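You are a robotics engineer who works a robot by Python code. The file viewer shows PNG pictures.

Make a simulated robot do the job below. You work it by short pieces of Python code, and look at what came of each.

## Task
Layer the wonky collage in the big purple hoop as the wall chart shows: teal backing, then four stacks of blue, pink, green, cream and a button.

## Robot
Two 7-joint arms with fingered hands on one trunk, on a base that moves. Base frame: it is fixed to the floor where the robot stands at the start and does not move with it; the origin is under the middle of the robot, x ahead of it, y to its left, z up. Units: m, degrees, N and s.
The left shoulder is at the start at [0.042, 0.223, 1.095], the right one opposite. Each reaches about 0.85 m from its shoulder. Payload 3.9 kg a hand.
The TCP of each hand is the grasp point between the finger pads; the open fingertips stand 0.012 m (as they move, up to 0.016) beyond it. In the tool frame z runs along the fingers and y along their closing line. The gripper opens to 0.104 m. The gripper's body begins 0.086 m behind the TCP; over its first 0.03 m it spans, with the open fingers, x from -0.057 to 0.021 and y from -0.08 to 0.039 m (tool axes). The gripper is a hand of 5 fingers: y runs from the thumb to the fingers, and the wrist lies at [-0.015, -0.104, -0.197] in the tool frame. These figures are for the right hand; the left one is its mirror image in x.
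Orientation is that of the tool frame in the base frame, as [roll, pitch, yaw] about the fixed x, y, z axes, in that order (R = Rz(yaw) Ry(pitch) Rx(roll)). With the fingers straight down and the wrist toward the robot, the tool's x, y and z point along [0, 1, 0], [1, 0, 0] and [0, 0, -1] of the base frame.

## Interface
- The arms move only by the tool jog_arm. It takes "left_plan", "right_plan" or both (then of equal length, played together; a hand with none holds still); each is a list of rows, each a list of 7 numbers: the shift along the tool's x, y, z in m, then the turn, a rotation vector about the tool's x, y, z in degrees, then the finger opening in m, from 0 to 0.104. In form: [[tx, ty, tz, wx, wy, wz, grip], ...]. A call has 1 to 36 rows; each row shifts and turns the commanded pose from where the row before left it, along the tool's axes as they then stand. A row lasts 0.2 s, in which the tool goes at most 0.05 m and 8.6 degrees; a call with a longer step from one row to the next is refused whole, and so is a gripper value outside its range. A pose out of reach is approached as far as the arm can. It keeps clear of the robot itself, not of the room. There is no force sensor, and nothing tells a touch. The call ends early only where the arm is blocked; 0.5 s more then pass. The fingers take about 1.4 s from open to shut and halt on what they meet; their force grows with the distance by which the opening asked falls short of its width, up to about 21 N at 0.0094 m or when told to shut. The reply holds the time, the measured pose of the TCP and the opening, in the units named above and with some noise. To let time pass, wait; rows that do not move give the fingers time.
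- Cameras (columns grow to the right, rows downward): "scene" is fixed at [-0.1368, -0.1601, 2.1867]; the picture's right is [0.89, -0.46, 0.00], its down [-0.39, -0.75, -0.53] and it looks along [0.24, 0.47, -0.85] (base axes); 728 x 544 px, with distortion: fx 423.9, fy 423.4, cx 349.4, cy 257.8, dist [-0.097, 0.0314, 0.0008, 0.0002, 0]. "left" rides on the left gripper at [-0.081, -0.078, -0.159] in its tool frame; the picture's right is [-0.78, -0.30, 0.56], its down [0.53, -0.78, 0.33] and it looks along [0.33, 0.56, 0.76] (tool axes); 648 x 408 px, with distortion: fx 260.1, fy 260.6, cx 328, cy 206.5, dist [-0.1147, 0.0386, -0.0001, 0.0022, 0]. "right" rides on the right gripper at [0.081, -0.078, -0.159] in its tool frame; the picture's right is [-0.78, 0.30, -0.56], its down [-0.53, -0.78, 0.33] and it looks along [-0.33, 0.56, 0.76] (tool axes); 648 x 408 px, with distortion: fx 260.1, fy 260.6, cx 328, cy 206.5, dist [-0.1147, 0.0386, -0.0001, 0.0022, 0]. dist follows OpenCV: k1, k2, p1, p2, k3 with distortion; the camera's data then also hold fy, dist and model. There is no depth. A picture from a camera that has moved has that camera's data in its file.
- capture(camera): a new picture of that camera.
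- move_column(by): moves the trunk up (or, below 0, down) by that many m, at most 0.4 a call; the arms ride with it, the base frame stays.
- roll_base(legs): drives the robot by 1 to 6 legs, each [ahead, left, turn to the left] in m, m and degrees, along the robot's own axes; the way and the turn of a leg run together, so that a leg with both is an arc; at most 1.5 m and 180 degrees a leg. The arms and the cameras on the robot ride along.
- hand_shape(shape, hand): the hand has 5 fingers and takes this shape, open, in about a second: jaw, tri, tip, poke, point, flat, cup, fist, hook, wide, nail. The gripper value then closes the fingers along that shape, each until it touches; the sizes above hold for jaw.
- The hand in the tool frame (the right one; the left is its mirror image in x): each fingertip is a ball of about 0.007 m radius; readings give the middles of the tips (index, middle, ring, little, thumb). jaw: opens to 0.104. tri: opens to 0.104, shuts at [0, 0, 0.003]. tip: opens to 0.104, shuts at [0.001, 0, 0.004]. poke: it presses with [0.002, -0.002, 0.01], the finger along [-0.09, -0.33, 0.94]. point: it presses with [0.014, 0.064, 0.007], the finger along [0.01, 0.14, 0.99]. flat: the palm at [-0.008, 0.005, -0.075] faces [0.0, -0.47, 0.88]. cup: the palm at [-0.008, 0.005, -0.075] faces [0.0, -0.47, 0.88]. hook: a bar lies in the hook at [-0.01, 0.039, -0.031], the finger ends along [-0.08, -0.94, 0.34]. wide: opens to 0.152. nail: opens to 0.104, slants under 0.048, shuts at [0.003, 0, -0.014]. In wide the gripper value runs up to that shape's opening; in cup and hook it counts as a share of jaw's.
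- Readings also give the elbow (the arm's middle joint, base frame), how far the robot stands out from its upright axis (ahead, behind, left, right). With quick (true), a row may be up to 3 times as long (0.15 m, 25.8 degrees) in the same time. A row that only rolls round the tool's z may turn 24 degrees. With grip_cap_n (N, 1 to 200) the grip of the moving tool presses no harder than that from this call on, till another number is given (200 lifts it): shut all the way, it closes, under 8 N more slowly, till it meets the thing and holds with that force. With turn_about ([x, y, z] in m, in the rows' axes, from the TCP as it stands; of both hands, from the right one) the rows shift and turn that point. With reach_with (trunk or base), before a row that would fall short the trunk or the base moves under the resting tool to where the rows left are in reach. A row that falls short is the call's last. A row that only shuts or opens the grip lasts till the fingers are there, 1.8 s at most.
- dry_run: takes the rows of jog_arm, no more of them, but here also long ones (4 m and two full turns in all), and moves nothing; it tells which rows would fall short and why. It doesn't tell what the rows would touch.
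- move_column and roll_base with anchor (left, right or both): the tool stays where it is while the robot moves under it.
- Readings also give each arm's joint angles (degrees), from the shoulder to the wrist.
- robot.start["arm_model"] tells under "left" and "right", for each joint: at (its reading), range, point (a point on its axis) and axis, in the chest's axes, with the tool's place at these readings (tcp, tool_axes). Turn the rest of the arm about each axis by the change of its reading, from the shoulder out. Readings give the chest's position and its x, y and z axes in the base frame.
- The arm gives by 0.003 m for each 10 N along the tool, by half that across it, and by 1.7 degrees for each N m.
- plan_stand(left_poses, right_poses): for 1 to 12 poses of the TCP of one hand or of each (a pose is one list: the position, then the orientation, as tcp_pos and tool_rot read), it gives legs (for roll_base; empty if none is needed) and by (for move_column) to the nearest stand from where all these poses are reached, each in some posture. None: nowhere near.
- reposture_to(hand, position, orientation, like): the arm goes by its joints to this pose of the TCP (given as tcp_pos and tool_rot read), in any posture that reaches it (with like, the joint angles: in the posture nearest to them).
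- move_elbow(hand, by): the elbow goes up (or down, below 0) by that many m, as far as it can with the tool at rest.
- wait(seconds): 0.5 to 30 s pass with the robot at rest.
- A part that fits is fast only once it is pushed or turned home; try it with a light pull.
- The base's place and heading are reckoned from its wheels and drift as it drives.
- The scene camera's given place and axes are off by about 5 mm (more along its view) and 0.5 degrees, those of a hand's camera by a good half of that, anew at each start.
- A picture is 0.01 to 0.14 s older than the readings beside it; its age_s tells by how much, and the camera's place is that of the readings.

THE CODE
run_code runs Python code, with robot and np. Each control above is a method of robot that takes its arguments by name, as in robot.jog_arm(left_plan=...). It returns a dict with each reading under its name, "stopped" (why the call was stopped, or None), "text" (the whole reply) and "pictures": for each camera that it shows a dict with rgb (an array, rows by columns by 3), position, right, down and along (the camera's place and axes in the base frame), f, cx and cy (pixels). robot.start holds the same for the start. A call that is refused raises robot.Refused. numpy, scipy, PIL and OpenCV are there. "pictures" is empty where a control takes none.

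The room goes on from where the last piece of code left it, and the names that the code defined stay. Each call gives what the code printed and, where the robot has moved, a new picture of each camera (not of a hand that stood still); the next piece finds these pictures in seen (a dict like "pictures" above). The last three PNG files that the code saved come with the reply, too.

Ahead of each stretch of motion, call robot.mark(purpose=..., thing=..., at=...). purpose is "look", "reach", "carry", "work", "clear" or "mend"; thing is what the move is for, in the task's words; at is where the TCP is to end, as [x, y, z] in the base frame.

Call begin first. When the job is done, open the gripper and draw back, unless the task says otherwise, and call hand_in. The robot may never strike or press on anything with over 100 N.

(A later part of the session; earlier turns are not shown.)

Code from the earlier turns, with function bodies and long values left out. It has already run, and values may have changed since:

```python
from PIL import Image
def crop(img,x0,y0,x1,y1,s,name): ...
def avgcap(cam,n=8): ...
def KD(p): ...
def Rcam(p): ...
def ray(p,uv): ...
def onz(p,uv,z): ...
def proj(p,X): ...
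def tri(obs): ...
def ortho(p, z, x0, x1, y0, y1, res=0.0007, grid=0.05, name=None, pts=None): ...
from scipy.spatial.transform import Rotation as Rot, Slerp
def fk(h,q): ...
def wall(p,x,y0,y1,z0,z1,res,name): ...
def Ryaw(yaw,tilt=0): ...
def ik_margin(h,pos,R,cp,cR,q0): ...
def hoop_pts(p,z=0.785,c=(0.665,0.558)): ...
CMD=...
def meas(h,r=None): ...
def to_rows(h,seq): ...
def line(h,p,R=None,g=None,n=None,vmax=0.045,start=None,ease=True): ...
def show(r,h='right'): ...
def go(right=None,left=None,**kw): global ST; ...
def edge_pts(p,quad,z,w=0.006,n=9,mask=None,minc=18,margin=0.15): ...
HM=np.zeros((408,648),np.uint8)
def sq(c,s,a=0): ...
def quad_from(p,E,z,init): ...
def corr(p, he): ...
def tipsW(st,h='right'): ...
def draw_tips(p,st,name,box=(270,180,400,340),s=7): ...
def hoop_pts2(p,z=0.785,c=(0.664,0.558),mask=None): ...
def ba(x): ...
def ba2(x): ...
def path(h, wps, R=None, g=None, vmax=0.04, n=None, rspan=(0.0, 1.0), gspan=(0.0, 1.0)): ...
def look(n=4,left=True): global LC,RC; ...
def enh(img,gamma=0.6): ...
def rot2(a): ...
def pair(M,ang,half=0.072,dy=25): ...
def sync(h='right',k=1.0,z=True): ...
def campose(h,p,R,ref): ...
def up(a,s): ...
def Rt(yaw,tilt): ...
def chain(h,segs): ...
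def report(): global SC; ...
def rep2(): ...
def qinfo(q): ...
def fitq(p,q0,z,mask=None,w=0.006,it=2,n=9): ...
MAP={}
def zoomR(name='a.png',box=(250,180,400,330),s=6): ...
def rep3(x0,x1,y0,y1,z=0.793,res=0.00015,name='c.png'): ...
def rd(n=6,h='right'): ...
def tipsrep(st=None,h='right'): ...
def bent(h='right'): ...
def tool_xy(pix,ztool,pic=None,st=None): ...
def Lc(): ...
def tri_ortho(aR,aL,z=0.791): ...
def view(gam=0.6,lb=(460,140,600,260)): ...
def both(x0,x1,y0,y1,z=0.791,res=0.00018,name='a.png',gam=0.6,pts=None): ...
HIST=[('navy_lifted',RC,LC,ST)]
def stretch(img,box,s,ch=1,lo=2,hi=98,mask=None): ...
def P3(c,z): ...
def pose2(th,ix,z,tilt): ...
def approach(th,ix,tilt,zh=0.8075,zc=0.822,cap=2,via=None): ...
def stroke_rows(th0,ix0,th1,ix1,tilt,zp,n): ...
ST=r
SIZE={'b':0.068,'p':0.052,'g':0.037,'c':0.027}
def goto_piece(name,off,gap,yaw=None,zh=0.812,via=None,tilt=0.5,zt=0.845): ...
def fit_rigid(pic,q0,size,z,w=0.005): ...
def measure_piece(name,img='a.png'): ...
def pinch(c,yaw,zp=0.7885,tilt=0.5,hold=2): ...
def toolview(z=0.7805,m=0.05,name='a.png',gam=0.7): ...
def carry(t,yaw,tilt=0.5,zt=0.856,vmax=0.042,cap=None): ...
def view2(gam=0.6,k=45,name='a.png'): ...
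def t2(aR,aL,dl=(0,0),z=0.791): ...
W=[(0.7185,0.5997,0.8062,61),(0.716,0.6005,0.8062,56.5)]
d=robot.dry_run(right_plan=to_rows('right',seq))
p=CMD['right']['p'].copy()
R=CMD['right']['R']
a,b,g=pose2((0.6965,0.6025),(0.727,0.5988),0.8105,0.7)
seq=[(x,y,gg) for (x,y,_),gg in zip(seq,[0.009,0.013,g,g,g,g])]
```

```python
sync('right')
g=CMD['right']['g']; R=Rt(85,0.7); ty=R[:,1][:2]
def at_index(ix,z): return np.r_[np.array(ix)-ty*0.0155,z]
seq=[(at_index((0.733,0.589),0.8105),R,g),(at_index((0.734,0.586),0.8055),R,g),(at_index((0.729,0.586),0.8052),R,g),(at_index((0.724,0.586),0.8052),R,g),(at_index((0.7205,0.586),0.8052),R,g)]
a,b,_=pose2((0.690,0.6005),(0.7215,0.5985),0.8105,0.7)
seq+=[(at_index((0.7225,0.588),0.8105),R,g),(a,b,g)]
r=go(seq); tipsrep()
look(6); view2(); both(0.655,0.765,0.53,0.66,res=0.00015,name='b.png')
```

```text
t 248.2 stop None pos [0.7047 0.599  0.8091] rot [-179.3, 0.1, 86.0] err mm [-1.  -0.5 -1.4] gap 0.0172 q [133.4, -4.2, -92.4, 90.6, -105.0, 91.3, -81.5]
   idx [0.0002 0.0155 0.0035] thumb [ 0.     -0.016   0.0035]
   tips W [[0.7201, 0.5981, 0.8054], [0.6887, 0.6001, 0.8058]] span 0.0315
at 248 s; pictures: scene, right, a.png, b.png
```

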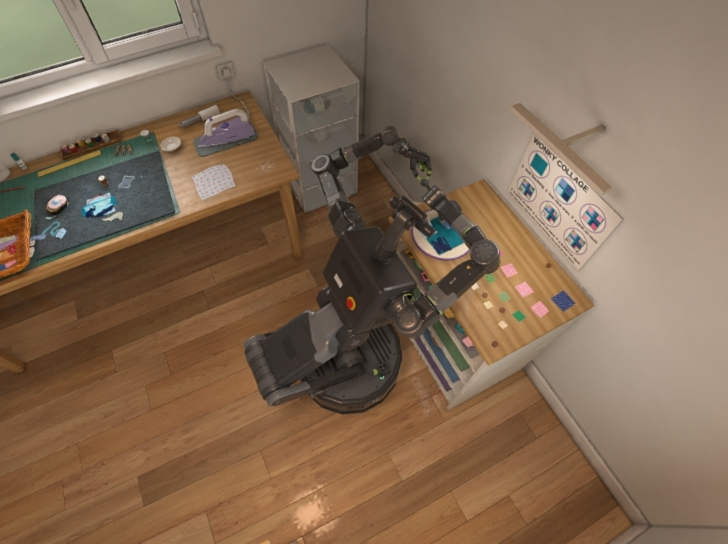

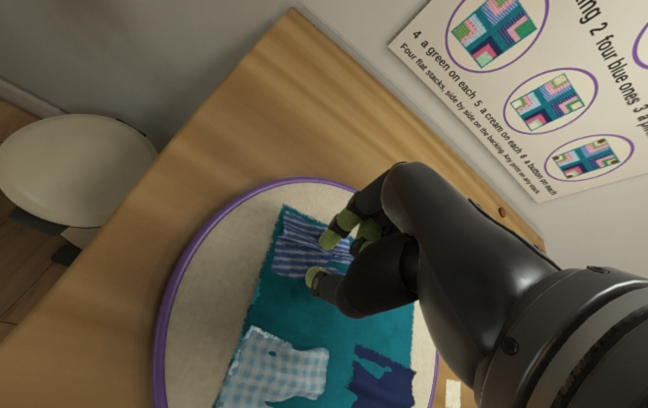

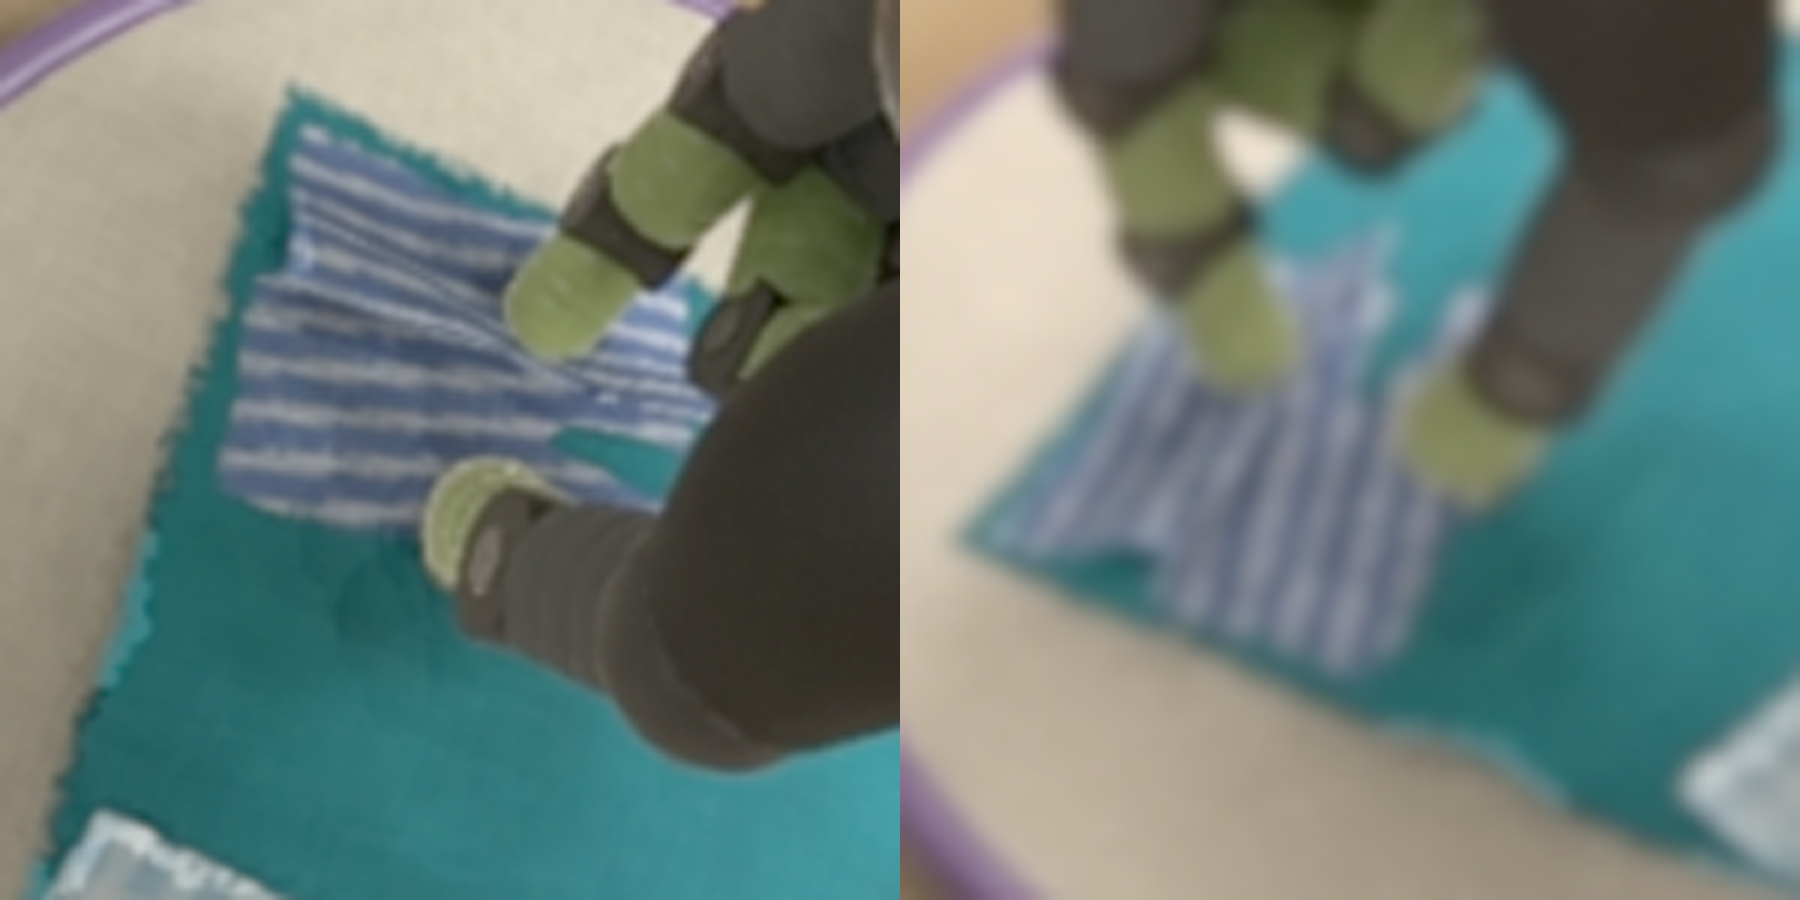

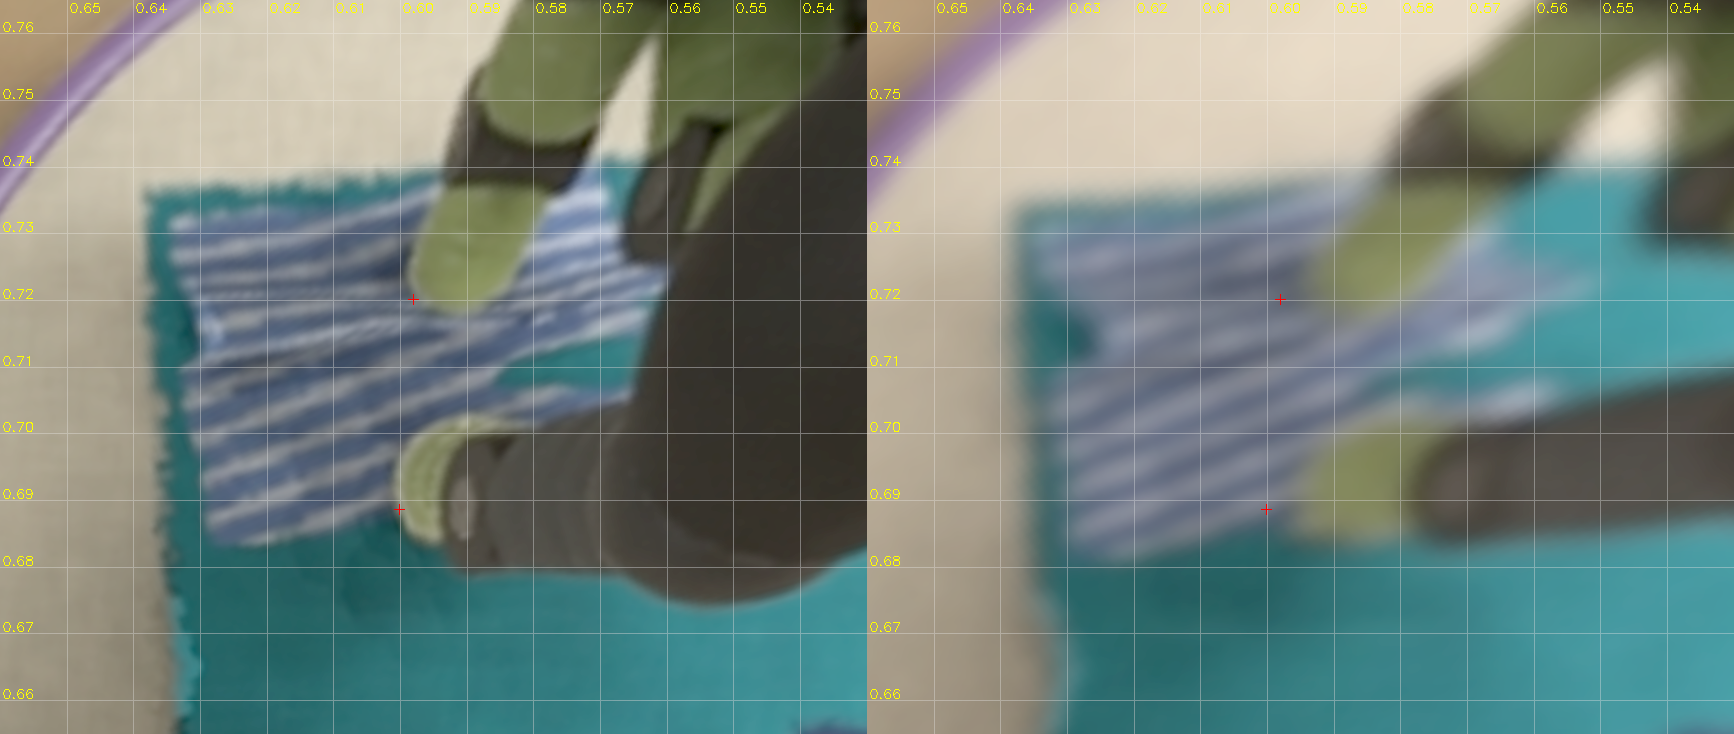

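```python
def spread(th0,ix0,dist,pin='index',zp=0.7997,tilt=(1.3,0.8),zh=None,lift=0.026,step=0.0055):
    sync('right'); th0=np.array(th0,float); ix0=np.array(ix0,float); d=(ix0-th0)/np.linalg.norm(ix0-th0)
    g0=CMD['right']['g']; z0=CMD['right']['p'][2]
    a,b,_=pose2(th0,ix0,z0,tilt[0]); seq=[]
    if np.linalg.norm(a[:2]-CMD['right']['p'][:2])>0.002 or np.degrees(np.linalg.norm(Rot.from_matrix(CMD['right']['R'].T@b).as_rotvec()))>3:
        seq+=line('right',a,b,g0,ease=False)
    for z in ((z0+zp)/2,zp,zp): seq.append((pose2(th0,ix0,z,tilt[0])[0],b,g0))
    n=max(1,int(round(dist/step)))
    while dist/n<0.0032 and n>1: n-=1
    for i in range(1,n+1):
        s=dist*i/n; k={'index':(1,0),'thumb':(0,1),'both':(0.5,0.5)}[pin]
        a,b,_=pose2(th0-d*s*k[0],ix0+d*s*k[1],zp,tilt[0]+(tilt[1]-tilt[0])*i/n); seq.append((a,b,g0+s))
    p,R,g=seq[-1]
    seq+=[(p+[0,0,0.004],R,g),(p+[0,0,0.014],R,g),(p+[0,0,lift],R,g)]
    r=go(seq,grip_cap_n=2); tipsrep(); return r
robot.mark(purpose='work',thing='striped blue square',at=[0.702,0.602,0.801])
r=spread((0.697,0.6025),(0.7283,0.599),0.021)
look(8); HIST.append(('b3_spread',RC,LC,ST)); view2(); both(0.54,0.80,0.43,0.69,res=0.00027,name='b.png')
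```

```text
t 250.9 stop None pos [0.7044 0.6009 0.8268] rot [-179.2, 0.2, 83.6] err mm [ 2.2 -1.   1.1] gap 0.0383 q [135.1, -5.2, -91.1, 88.4, -103.1, 93.6, -81.0]
   idx [-0.0002  0.0267  0.0039] thumb [ 0.0001 -0.0252  0.0027]
   tips W [[0.7309, 0.5977, 0.8225], [0.6793, 0.6038, 0.8245]] span 0.0519
at 251 s; pictures: scene, right, a.png, b.png
```

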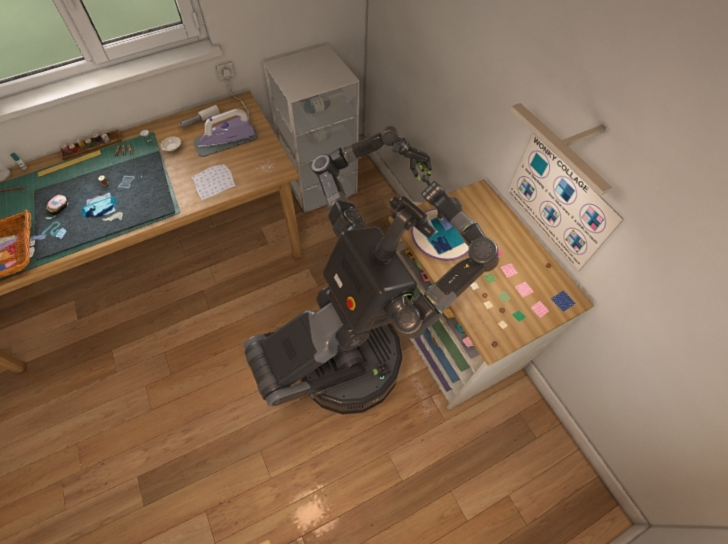

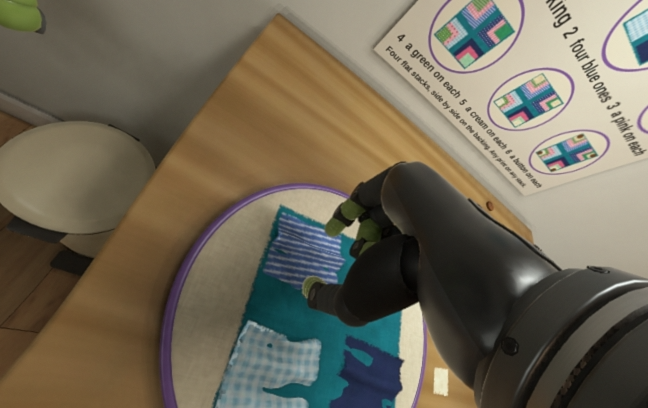

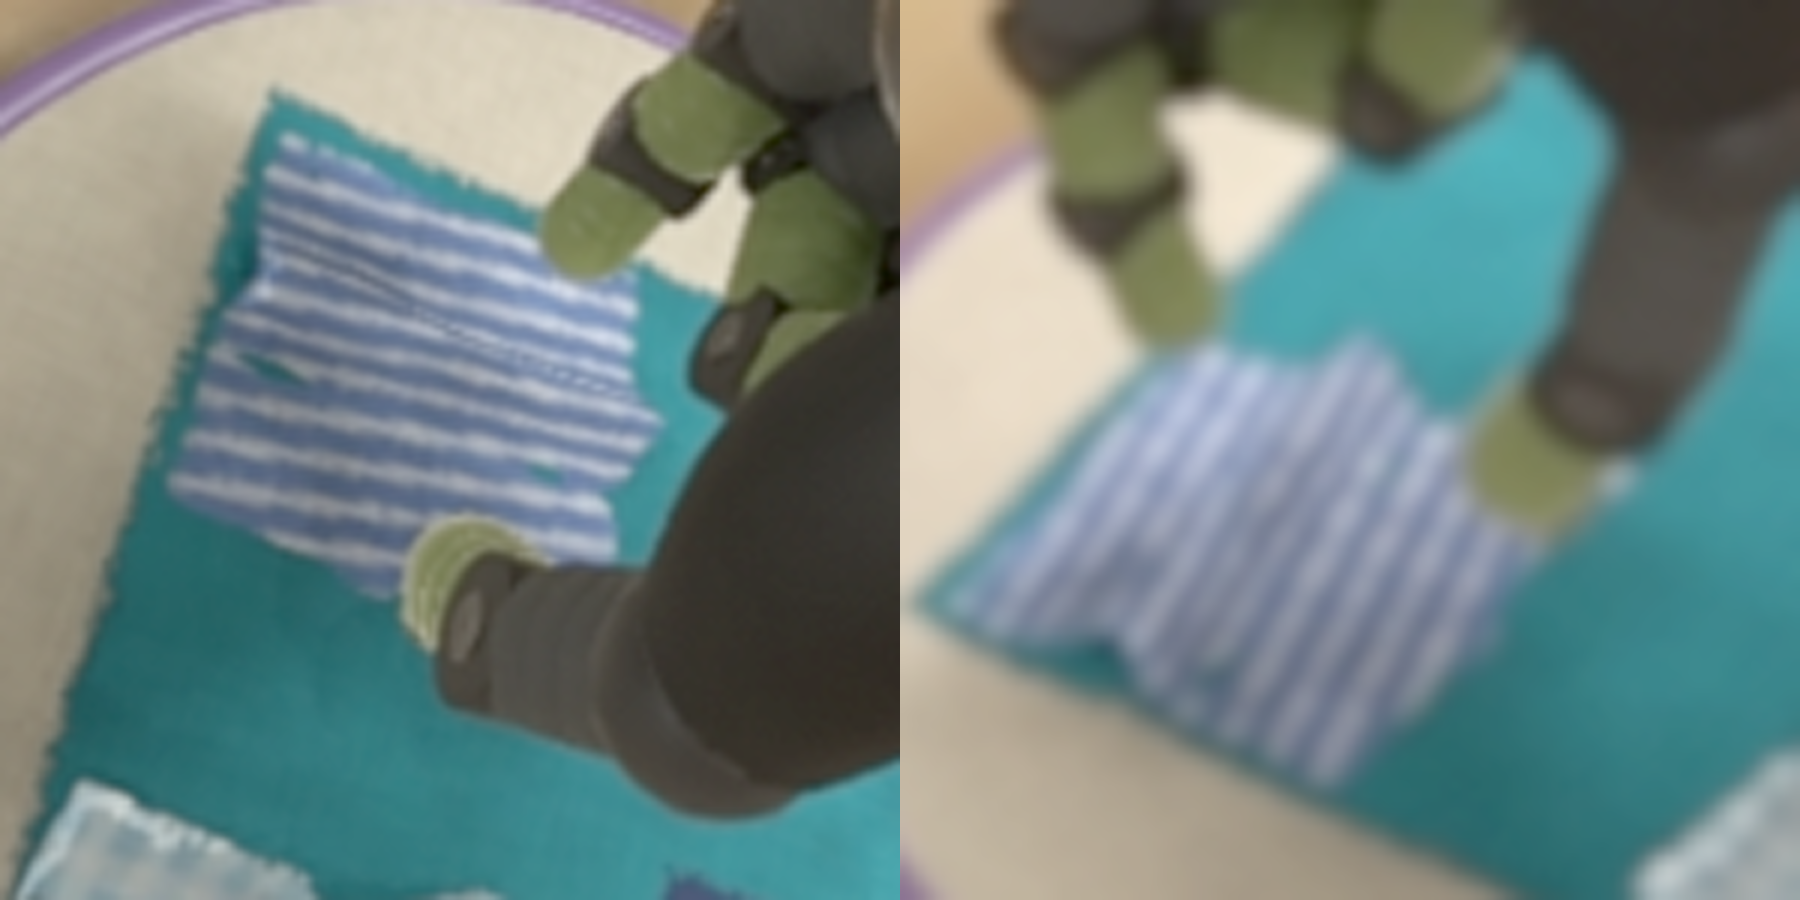

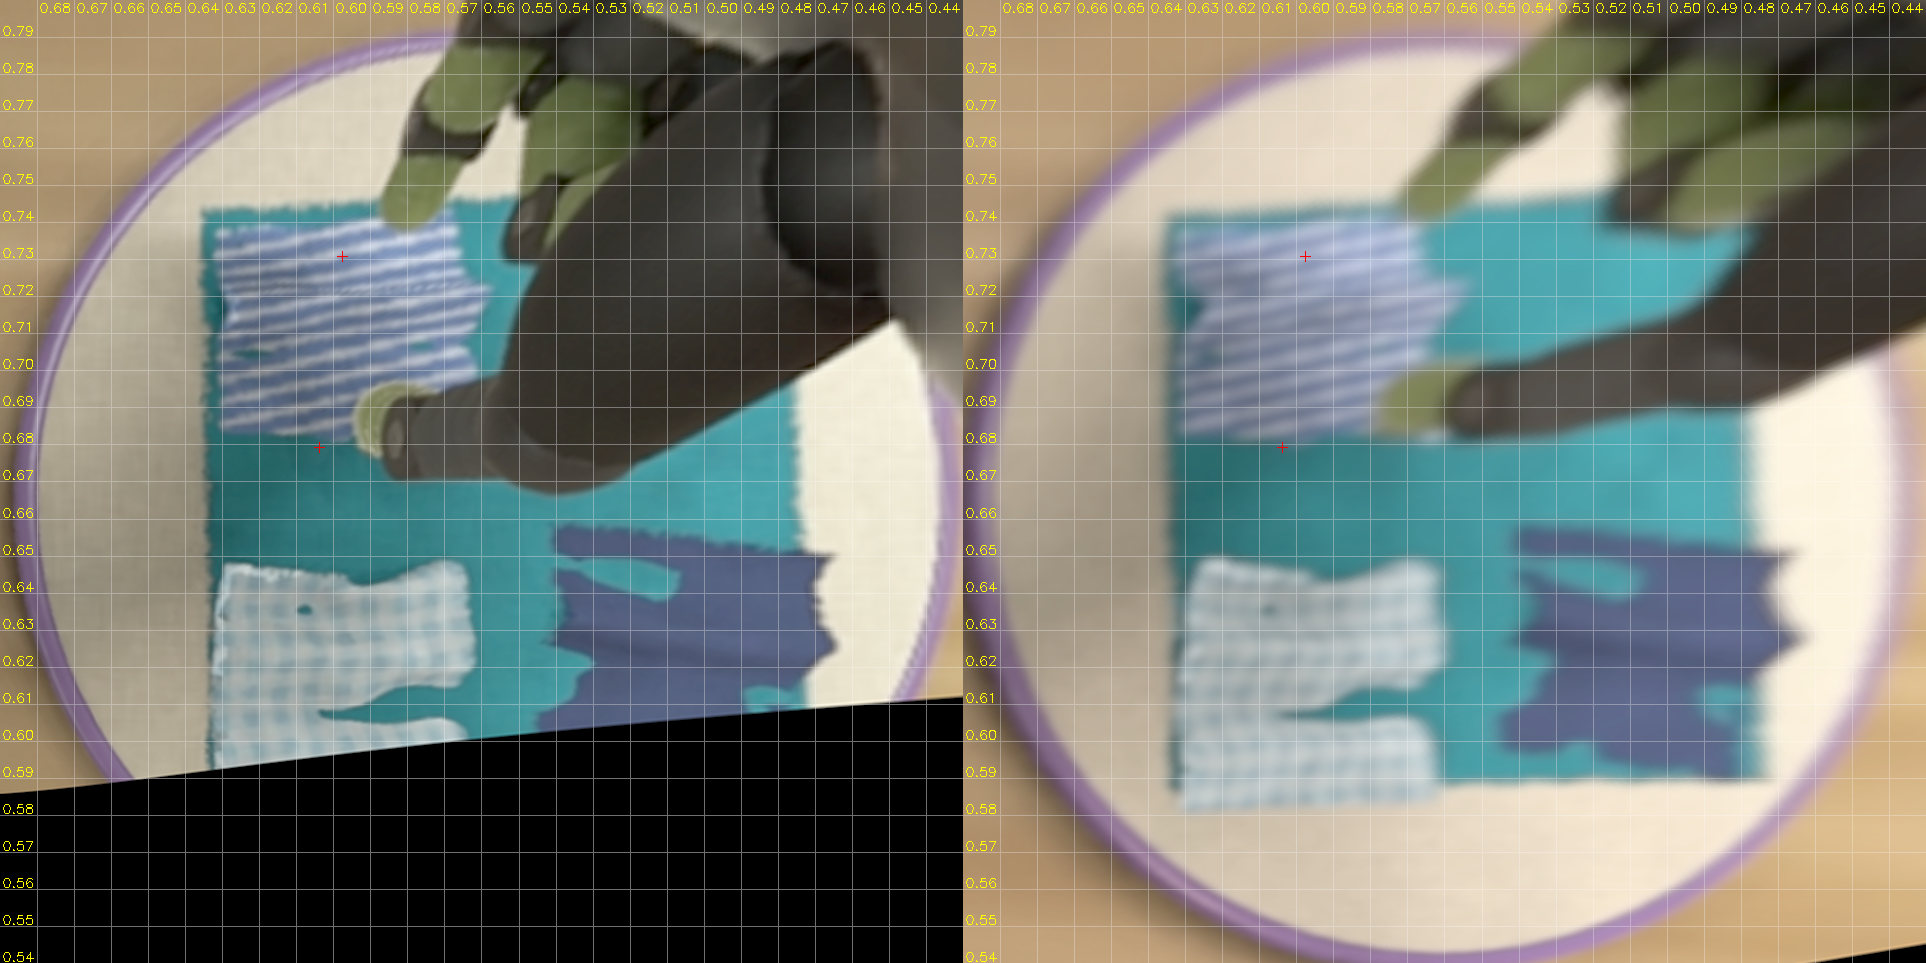

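```python
sync('right')
th0,ix0=(0.6895,0.600),(0.7305,0.598)
a,b,g=pose2(th0,ix0,0.8085,0.2); print(g)
seq=line('right',a,b,g,n=4); seq=[(x,y,gg) for (x,y,_),gg in zip(seq,[0.021,0.021,0.021,g])]
r=go(seq,grip_cap_n=8); tipsrep(); bent()
r=spread(th0,ix0,0.013,tilt=(0.3,0.2),zp=0.7993,step=0.0045)
look(8); HIST.append(('b3_spread2',RC,LC,ST)); view2(); both(0.54,0.80,0.43,0.69,res=0.00027,name='b.png')
```

```text
0.02734875150354762
t 252.1 stop None pos [0.7087 0.6011 0.8087] rot [-179.6, 0.0, 87.2] err mm [-1.3  2.1  0.2] gap 0.0267 q [133.1, -3.8, -92.6, 90.6, -105.8, 90.2, -82.5]
   idx [-0.0001  0.0198  0.0041] thumb [ 0.0001 -0.0221  0.0027]
   tips W [[0.7284, 0.6, 0.8045], [0.6866, 0.6023, 0.8062]] span 0.0419
   bent [[0.728, 0.6, 0.805], [0.686, 0.602, 0.806]] span 0.0421
t 254.6 stop None pos [0.7027 0.599  0.8248] rot [-179.8, -0.2, 87.3] err mm [-0.8 -0.3 -0.5] gap 0.0397 q [134.7, -3.5, -91.1, 91.1, -104.4, 91.5, -82.9]
   idx [0.0004 0.0266 0.0039] thumb [ 0.0004 -0.0282  0.0033]
   tips W [[0.7293, 0.5982, 0.8208], [0.6745, 0.6007, 0.8216]] span 0.0548
at 255 s; pictures: scene, right, a.png, b.png
```

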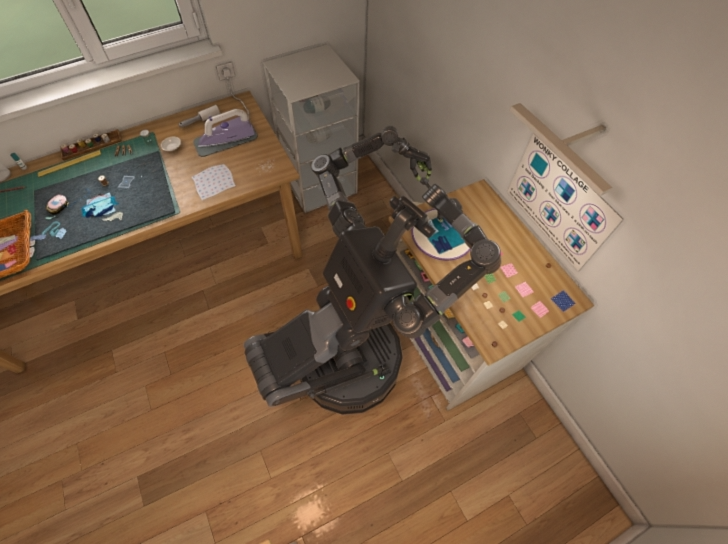

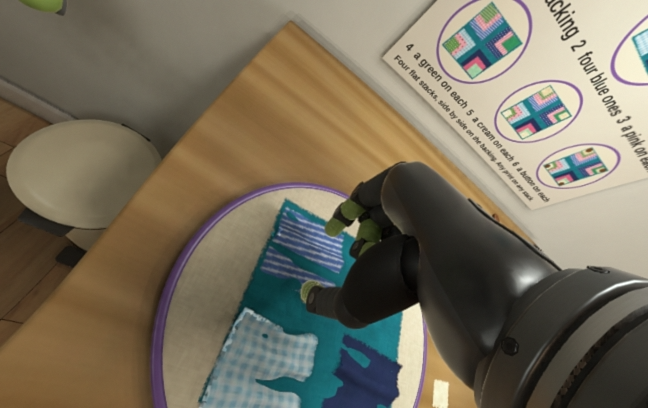

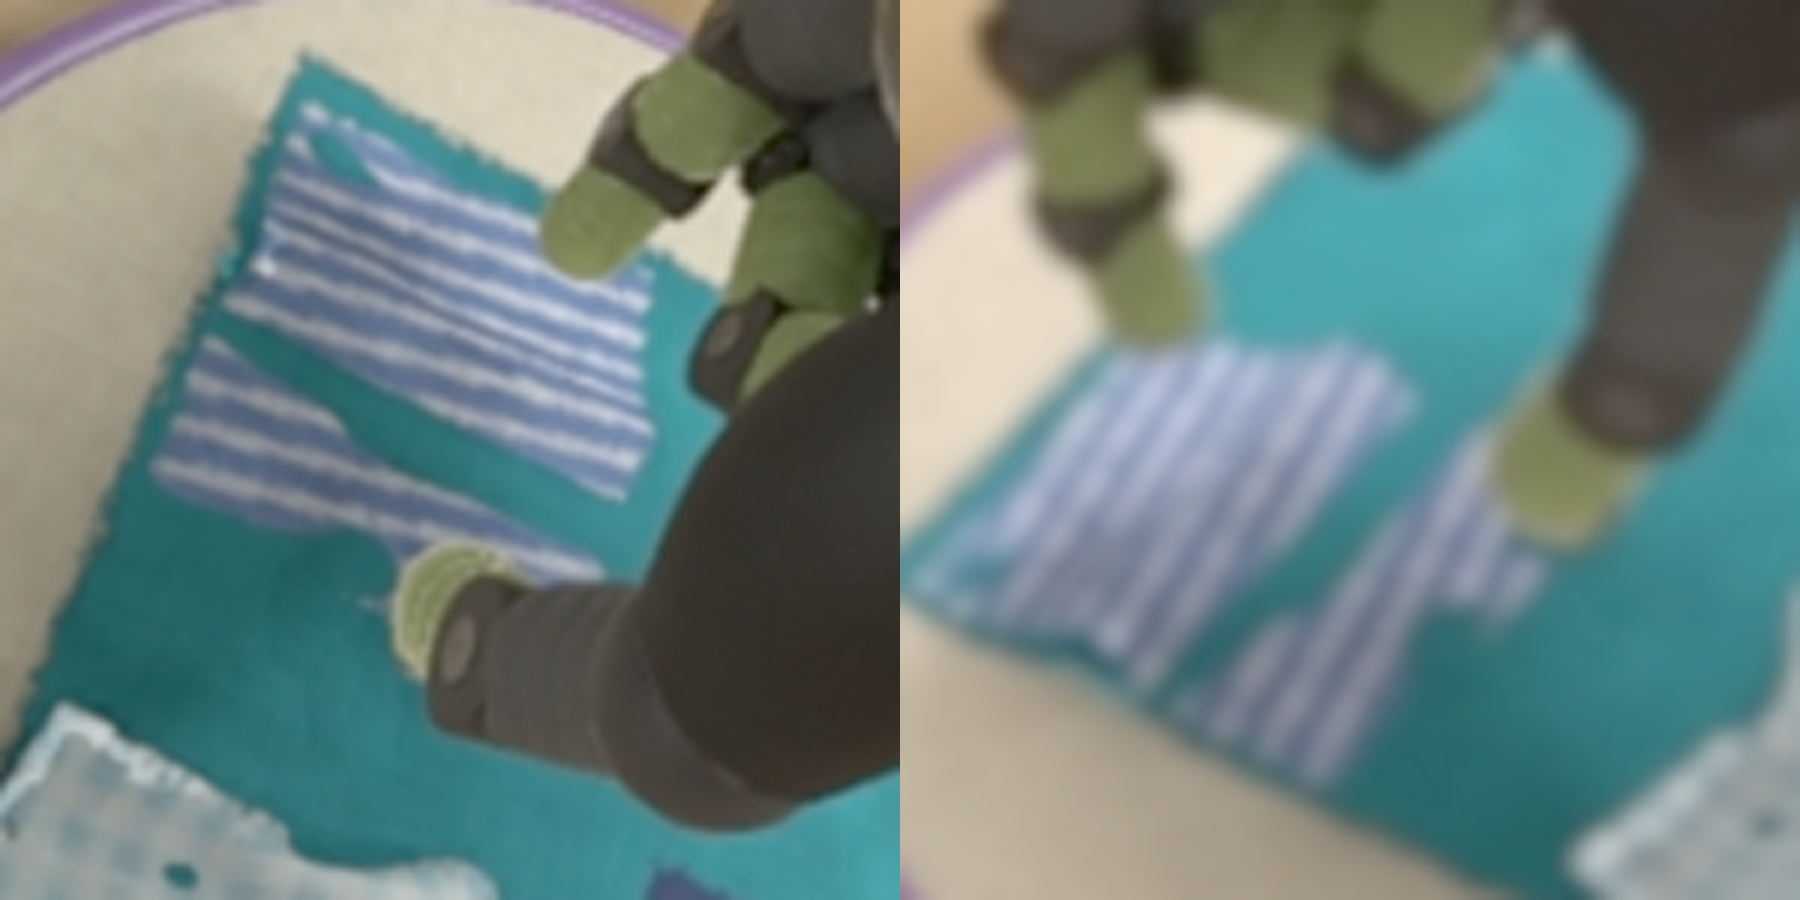

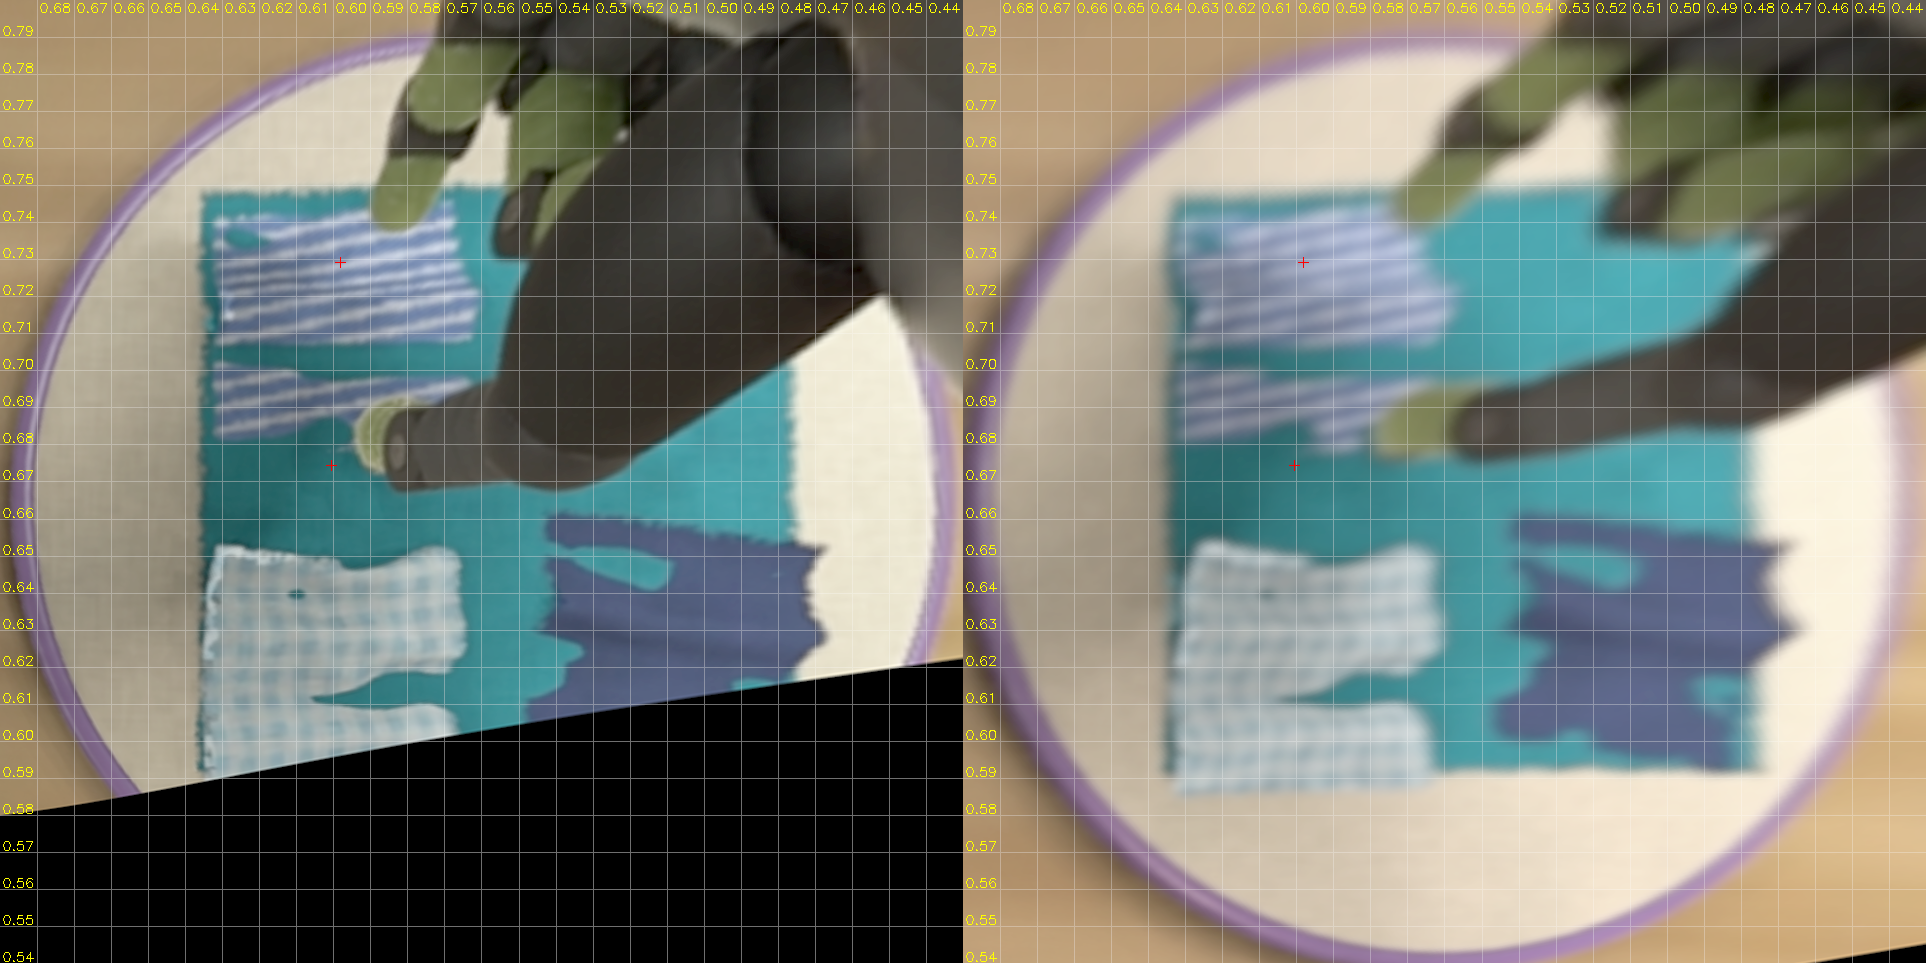

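```python
MAP['b4']=MAP['b4']+np.array([-0.0015,-0.0035])
r=goto_piece('b4',0.0068,0.0233,yaw=92)
def measure_free(name,img='a.png'):
    look(5); size=SIZE[name[0]]
    q,cnt=fitq(RC,MAP[name],0.7805,mask=HM,w=0.005,n=11); c,ang,s=qinfo(q)
    print('   quad',np.round(q,4).tolist(),'c',np.round(c,4),'ang',round(ang,1),'sides',np.round(s*1000,1),cnt)
    P=np.r_[tipsW(ST)[[0,4]][:,:2],q]; m=size/2+0.016
    Image.fromarray(enh(ortho(RC,0.7805,c[0]-m,c[0]+m,c[1]-m,c[1]+m,res=2*m/700,grid=0.01,pts=P),0.7)).save(img)
    return q
q=measure_free('b4')
```

```text
t 258.7 stop None pos [0.9126 0.0861 0.8103] rot [-179.4, -0.1, 91.8] err mm [-0.4  0.1 -1.7] gap 0.024 q [125.5, 50.4, -91.3, 66.1, -95.1, 65.5, -164.6]
   idx [0.0011 0.0185 0.0037] thumb [ 0.0001 -0.0182  0.0032]
   tips W [[0.931, 0.0878, 0.8064], [0.8944, 0.0856, 0.8073]] span 0.0367
   quad [[0.9378, 0.1207], [0.9392, 0.0544], [0.8785, 0.0507], [0.8657, 0.1156]] c [0.9053 0.0854] ang 5.0 sides [66.4 60.8 66.1 72.3] [ 6  0  5 11]
at 259 s; pictures: scene, right, a.png
```

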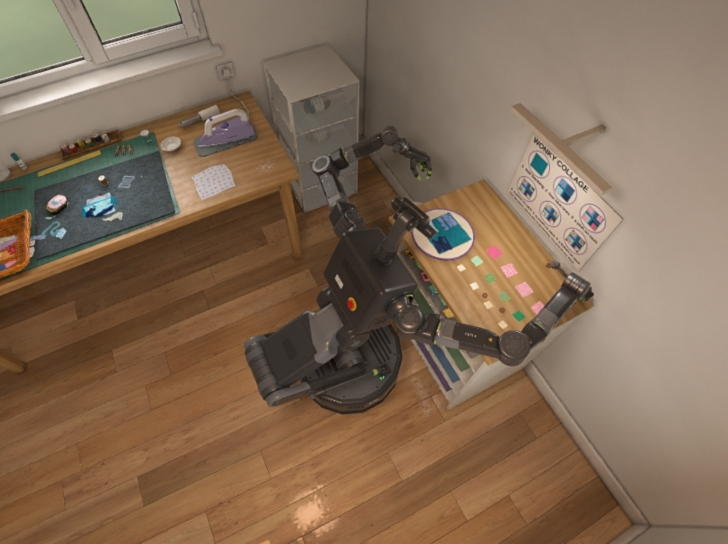

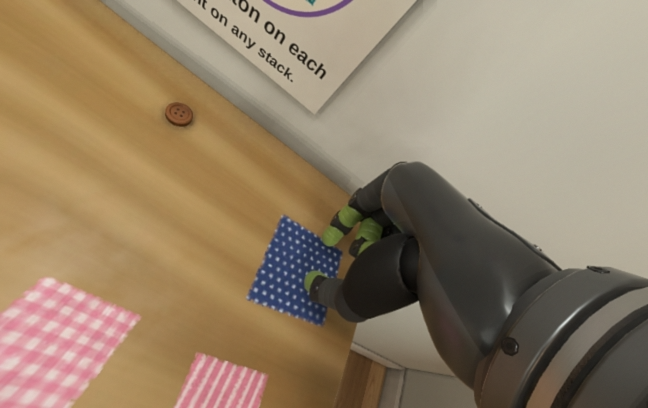

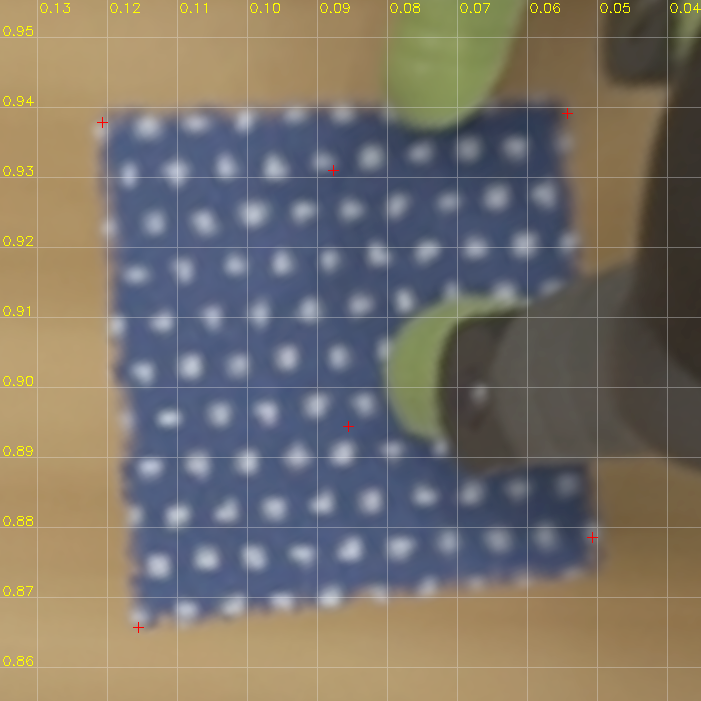

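```python
r=pinch((0.912,0.0857),93.8,hold=1)
look(2); bent(); look(4); HIST.append(('b4_pinched',RC,LC,ST)); toolview()
```

```text
t 260.8 stop None pos [0.9145 0.0863 0.7923] rot [-179.9, -0.1, 94.2] err mm [2.5 0.6 3.8] gap 0.001 q [123.1, 50.9, -90.9, 66.4, -94.5, 62.9, -167.2]
   idx [0.0006 0.008  0.0058] thumb [-0.0002 -0.0102  0.0026]
   tips W [[0.9224, 0.0875, 0.7865], [0.9043, 0.0854, 0.7897]] span 0.0185
   bent [[0.915, 0.088, 0.785], [0.905, 0.085, 0.785]] span 0.0104
at 261 s; pictures: scene, right, a.png
```

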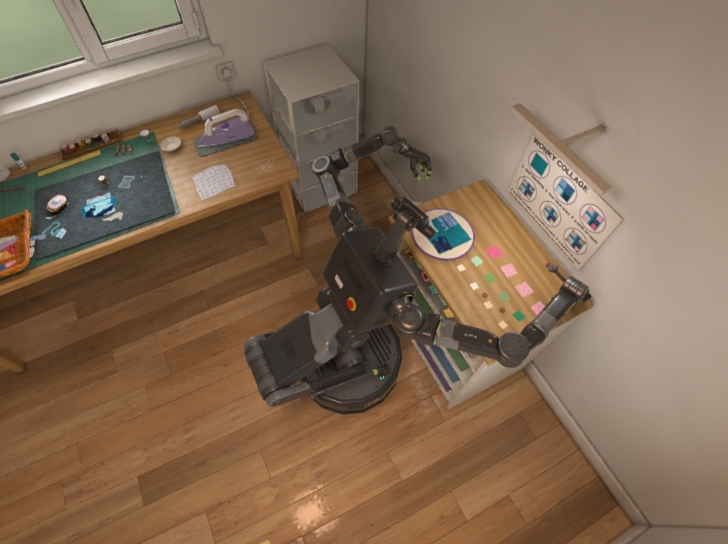

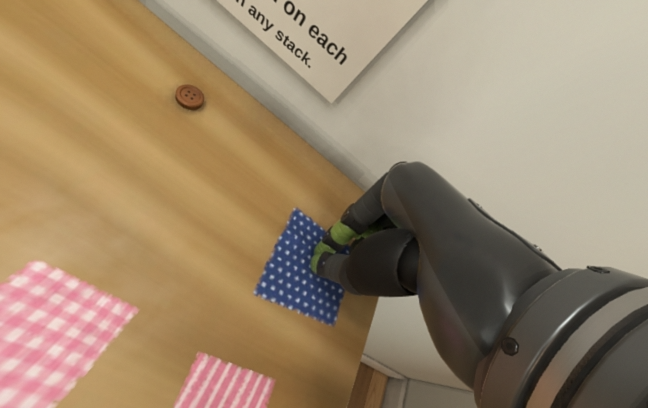

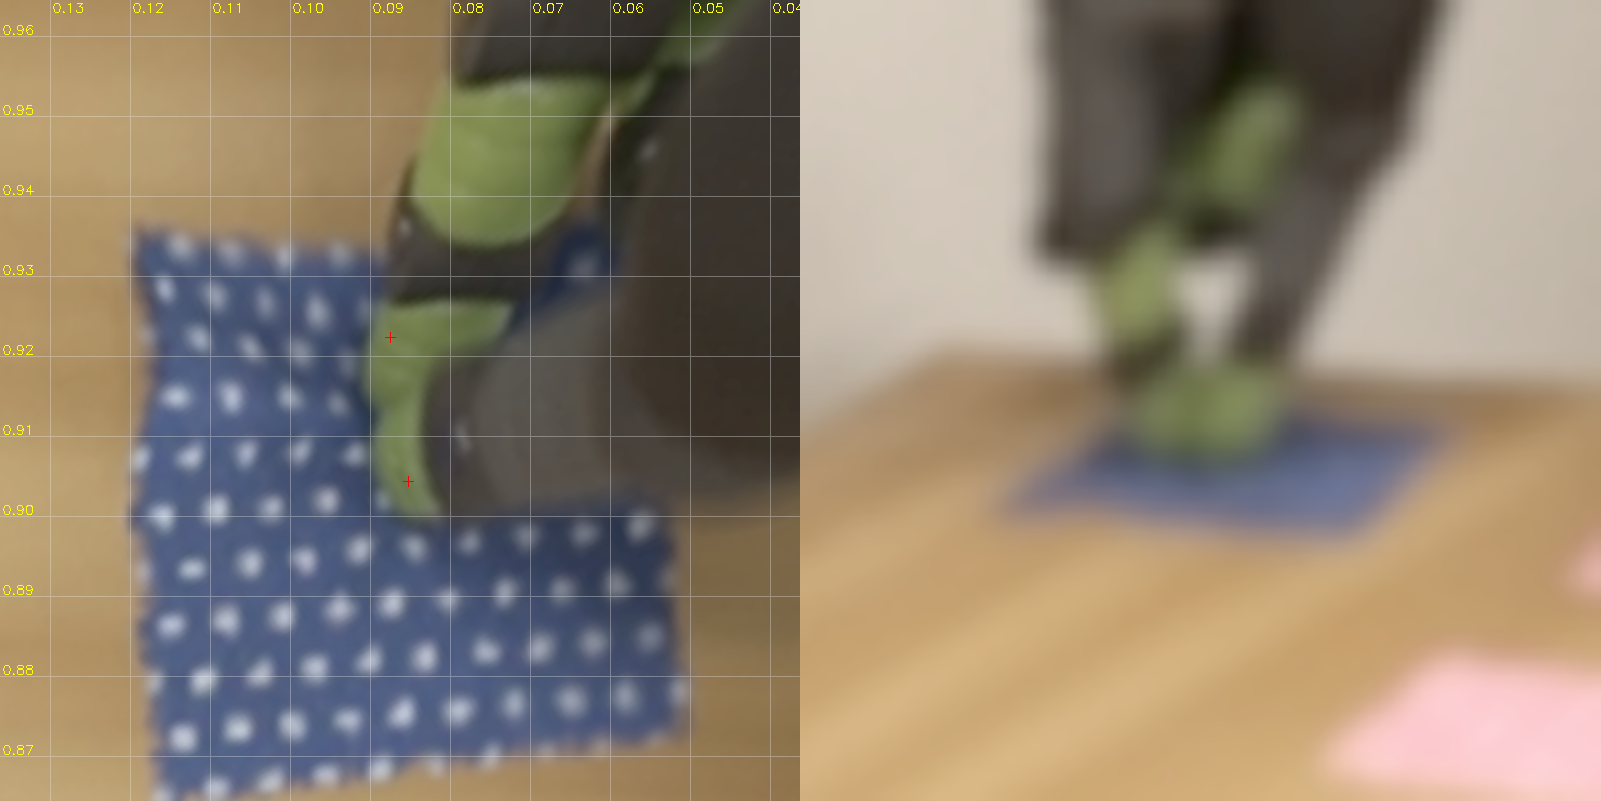

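```python
robot.mark(purpose='mend',thing='dotted blue square',at=[0.909,0.0857,0.79])
p=CMD['right']['p'].copy(); R=Rt(93.8,0.0)
c=np.array([0.9085,0.0855])
seq=[(p+[0,0,0.006],R,0.0),(P3(c,0.800),R,0.012),(P3(c,0.801),R,0.023),(P3(c,0.800),R,0.023)]
r=go(seq); tipsrep()
look(4); toolview()
```

```text
t 263.3 stop None pos [0.9087 0.0836 0.8013] rot [179.9, -0.3, 94.3] err mm [ 0.2 -1.9  1.3] gap 0.0224 q [123.9, 52.0, -90.5, 67.8, -94.5, 63.8, -166.8]
   idx [0.0006 0.0181 0.0042] thumb [-0.0002 -0.0186  0.002 ]
   tips W [[0.9267, 0.0856, 0.7971], [0.8902, 0.082, 0.7993]] span 0.0368
at 263 s; pictures: scene, right, a.png
```

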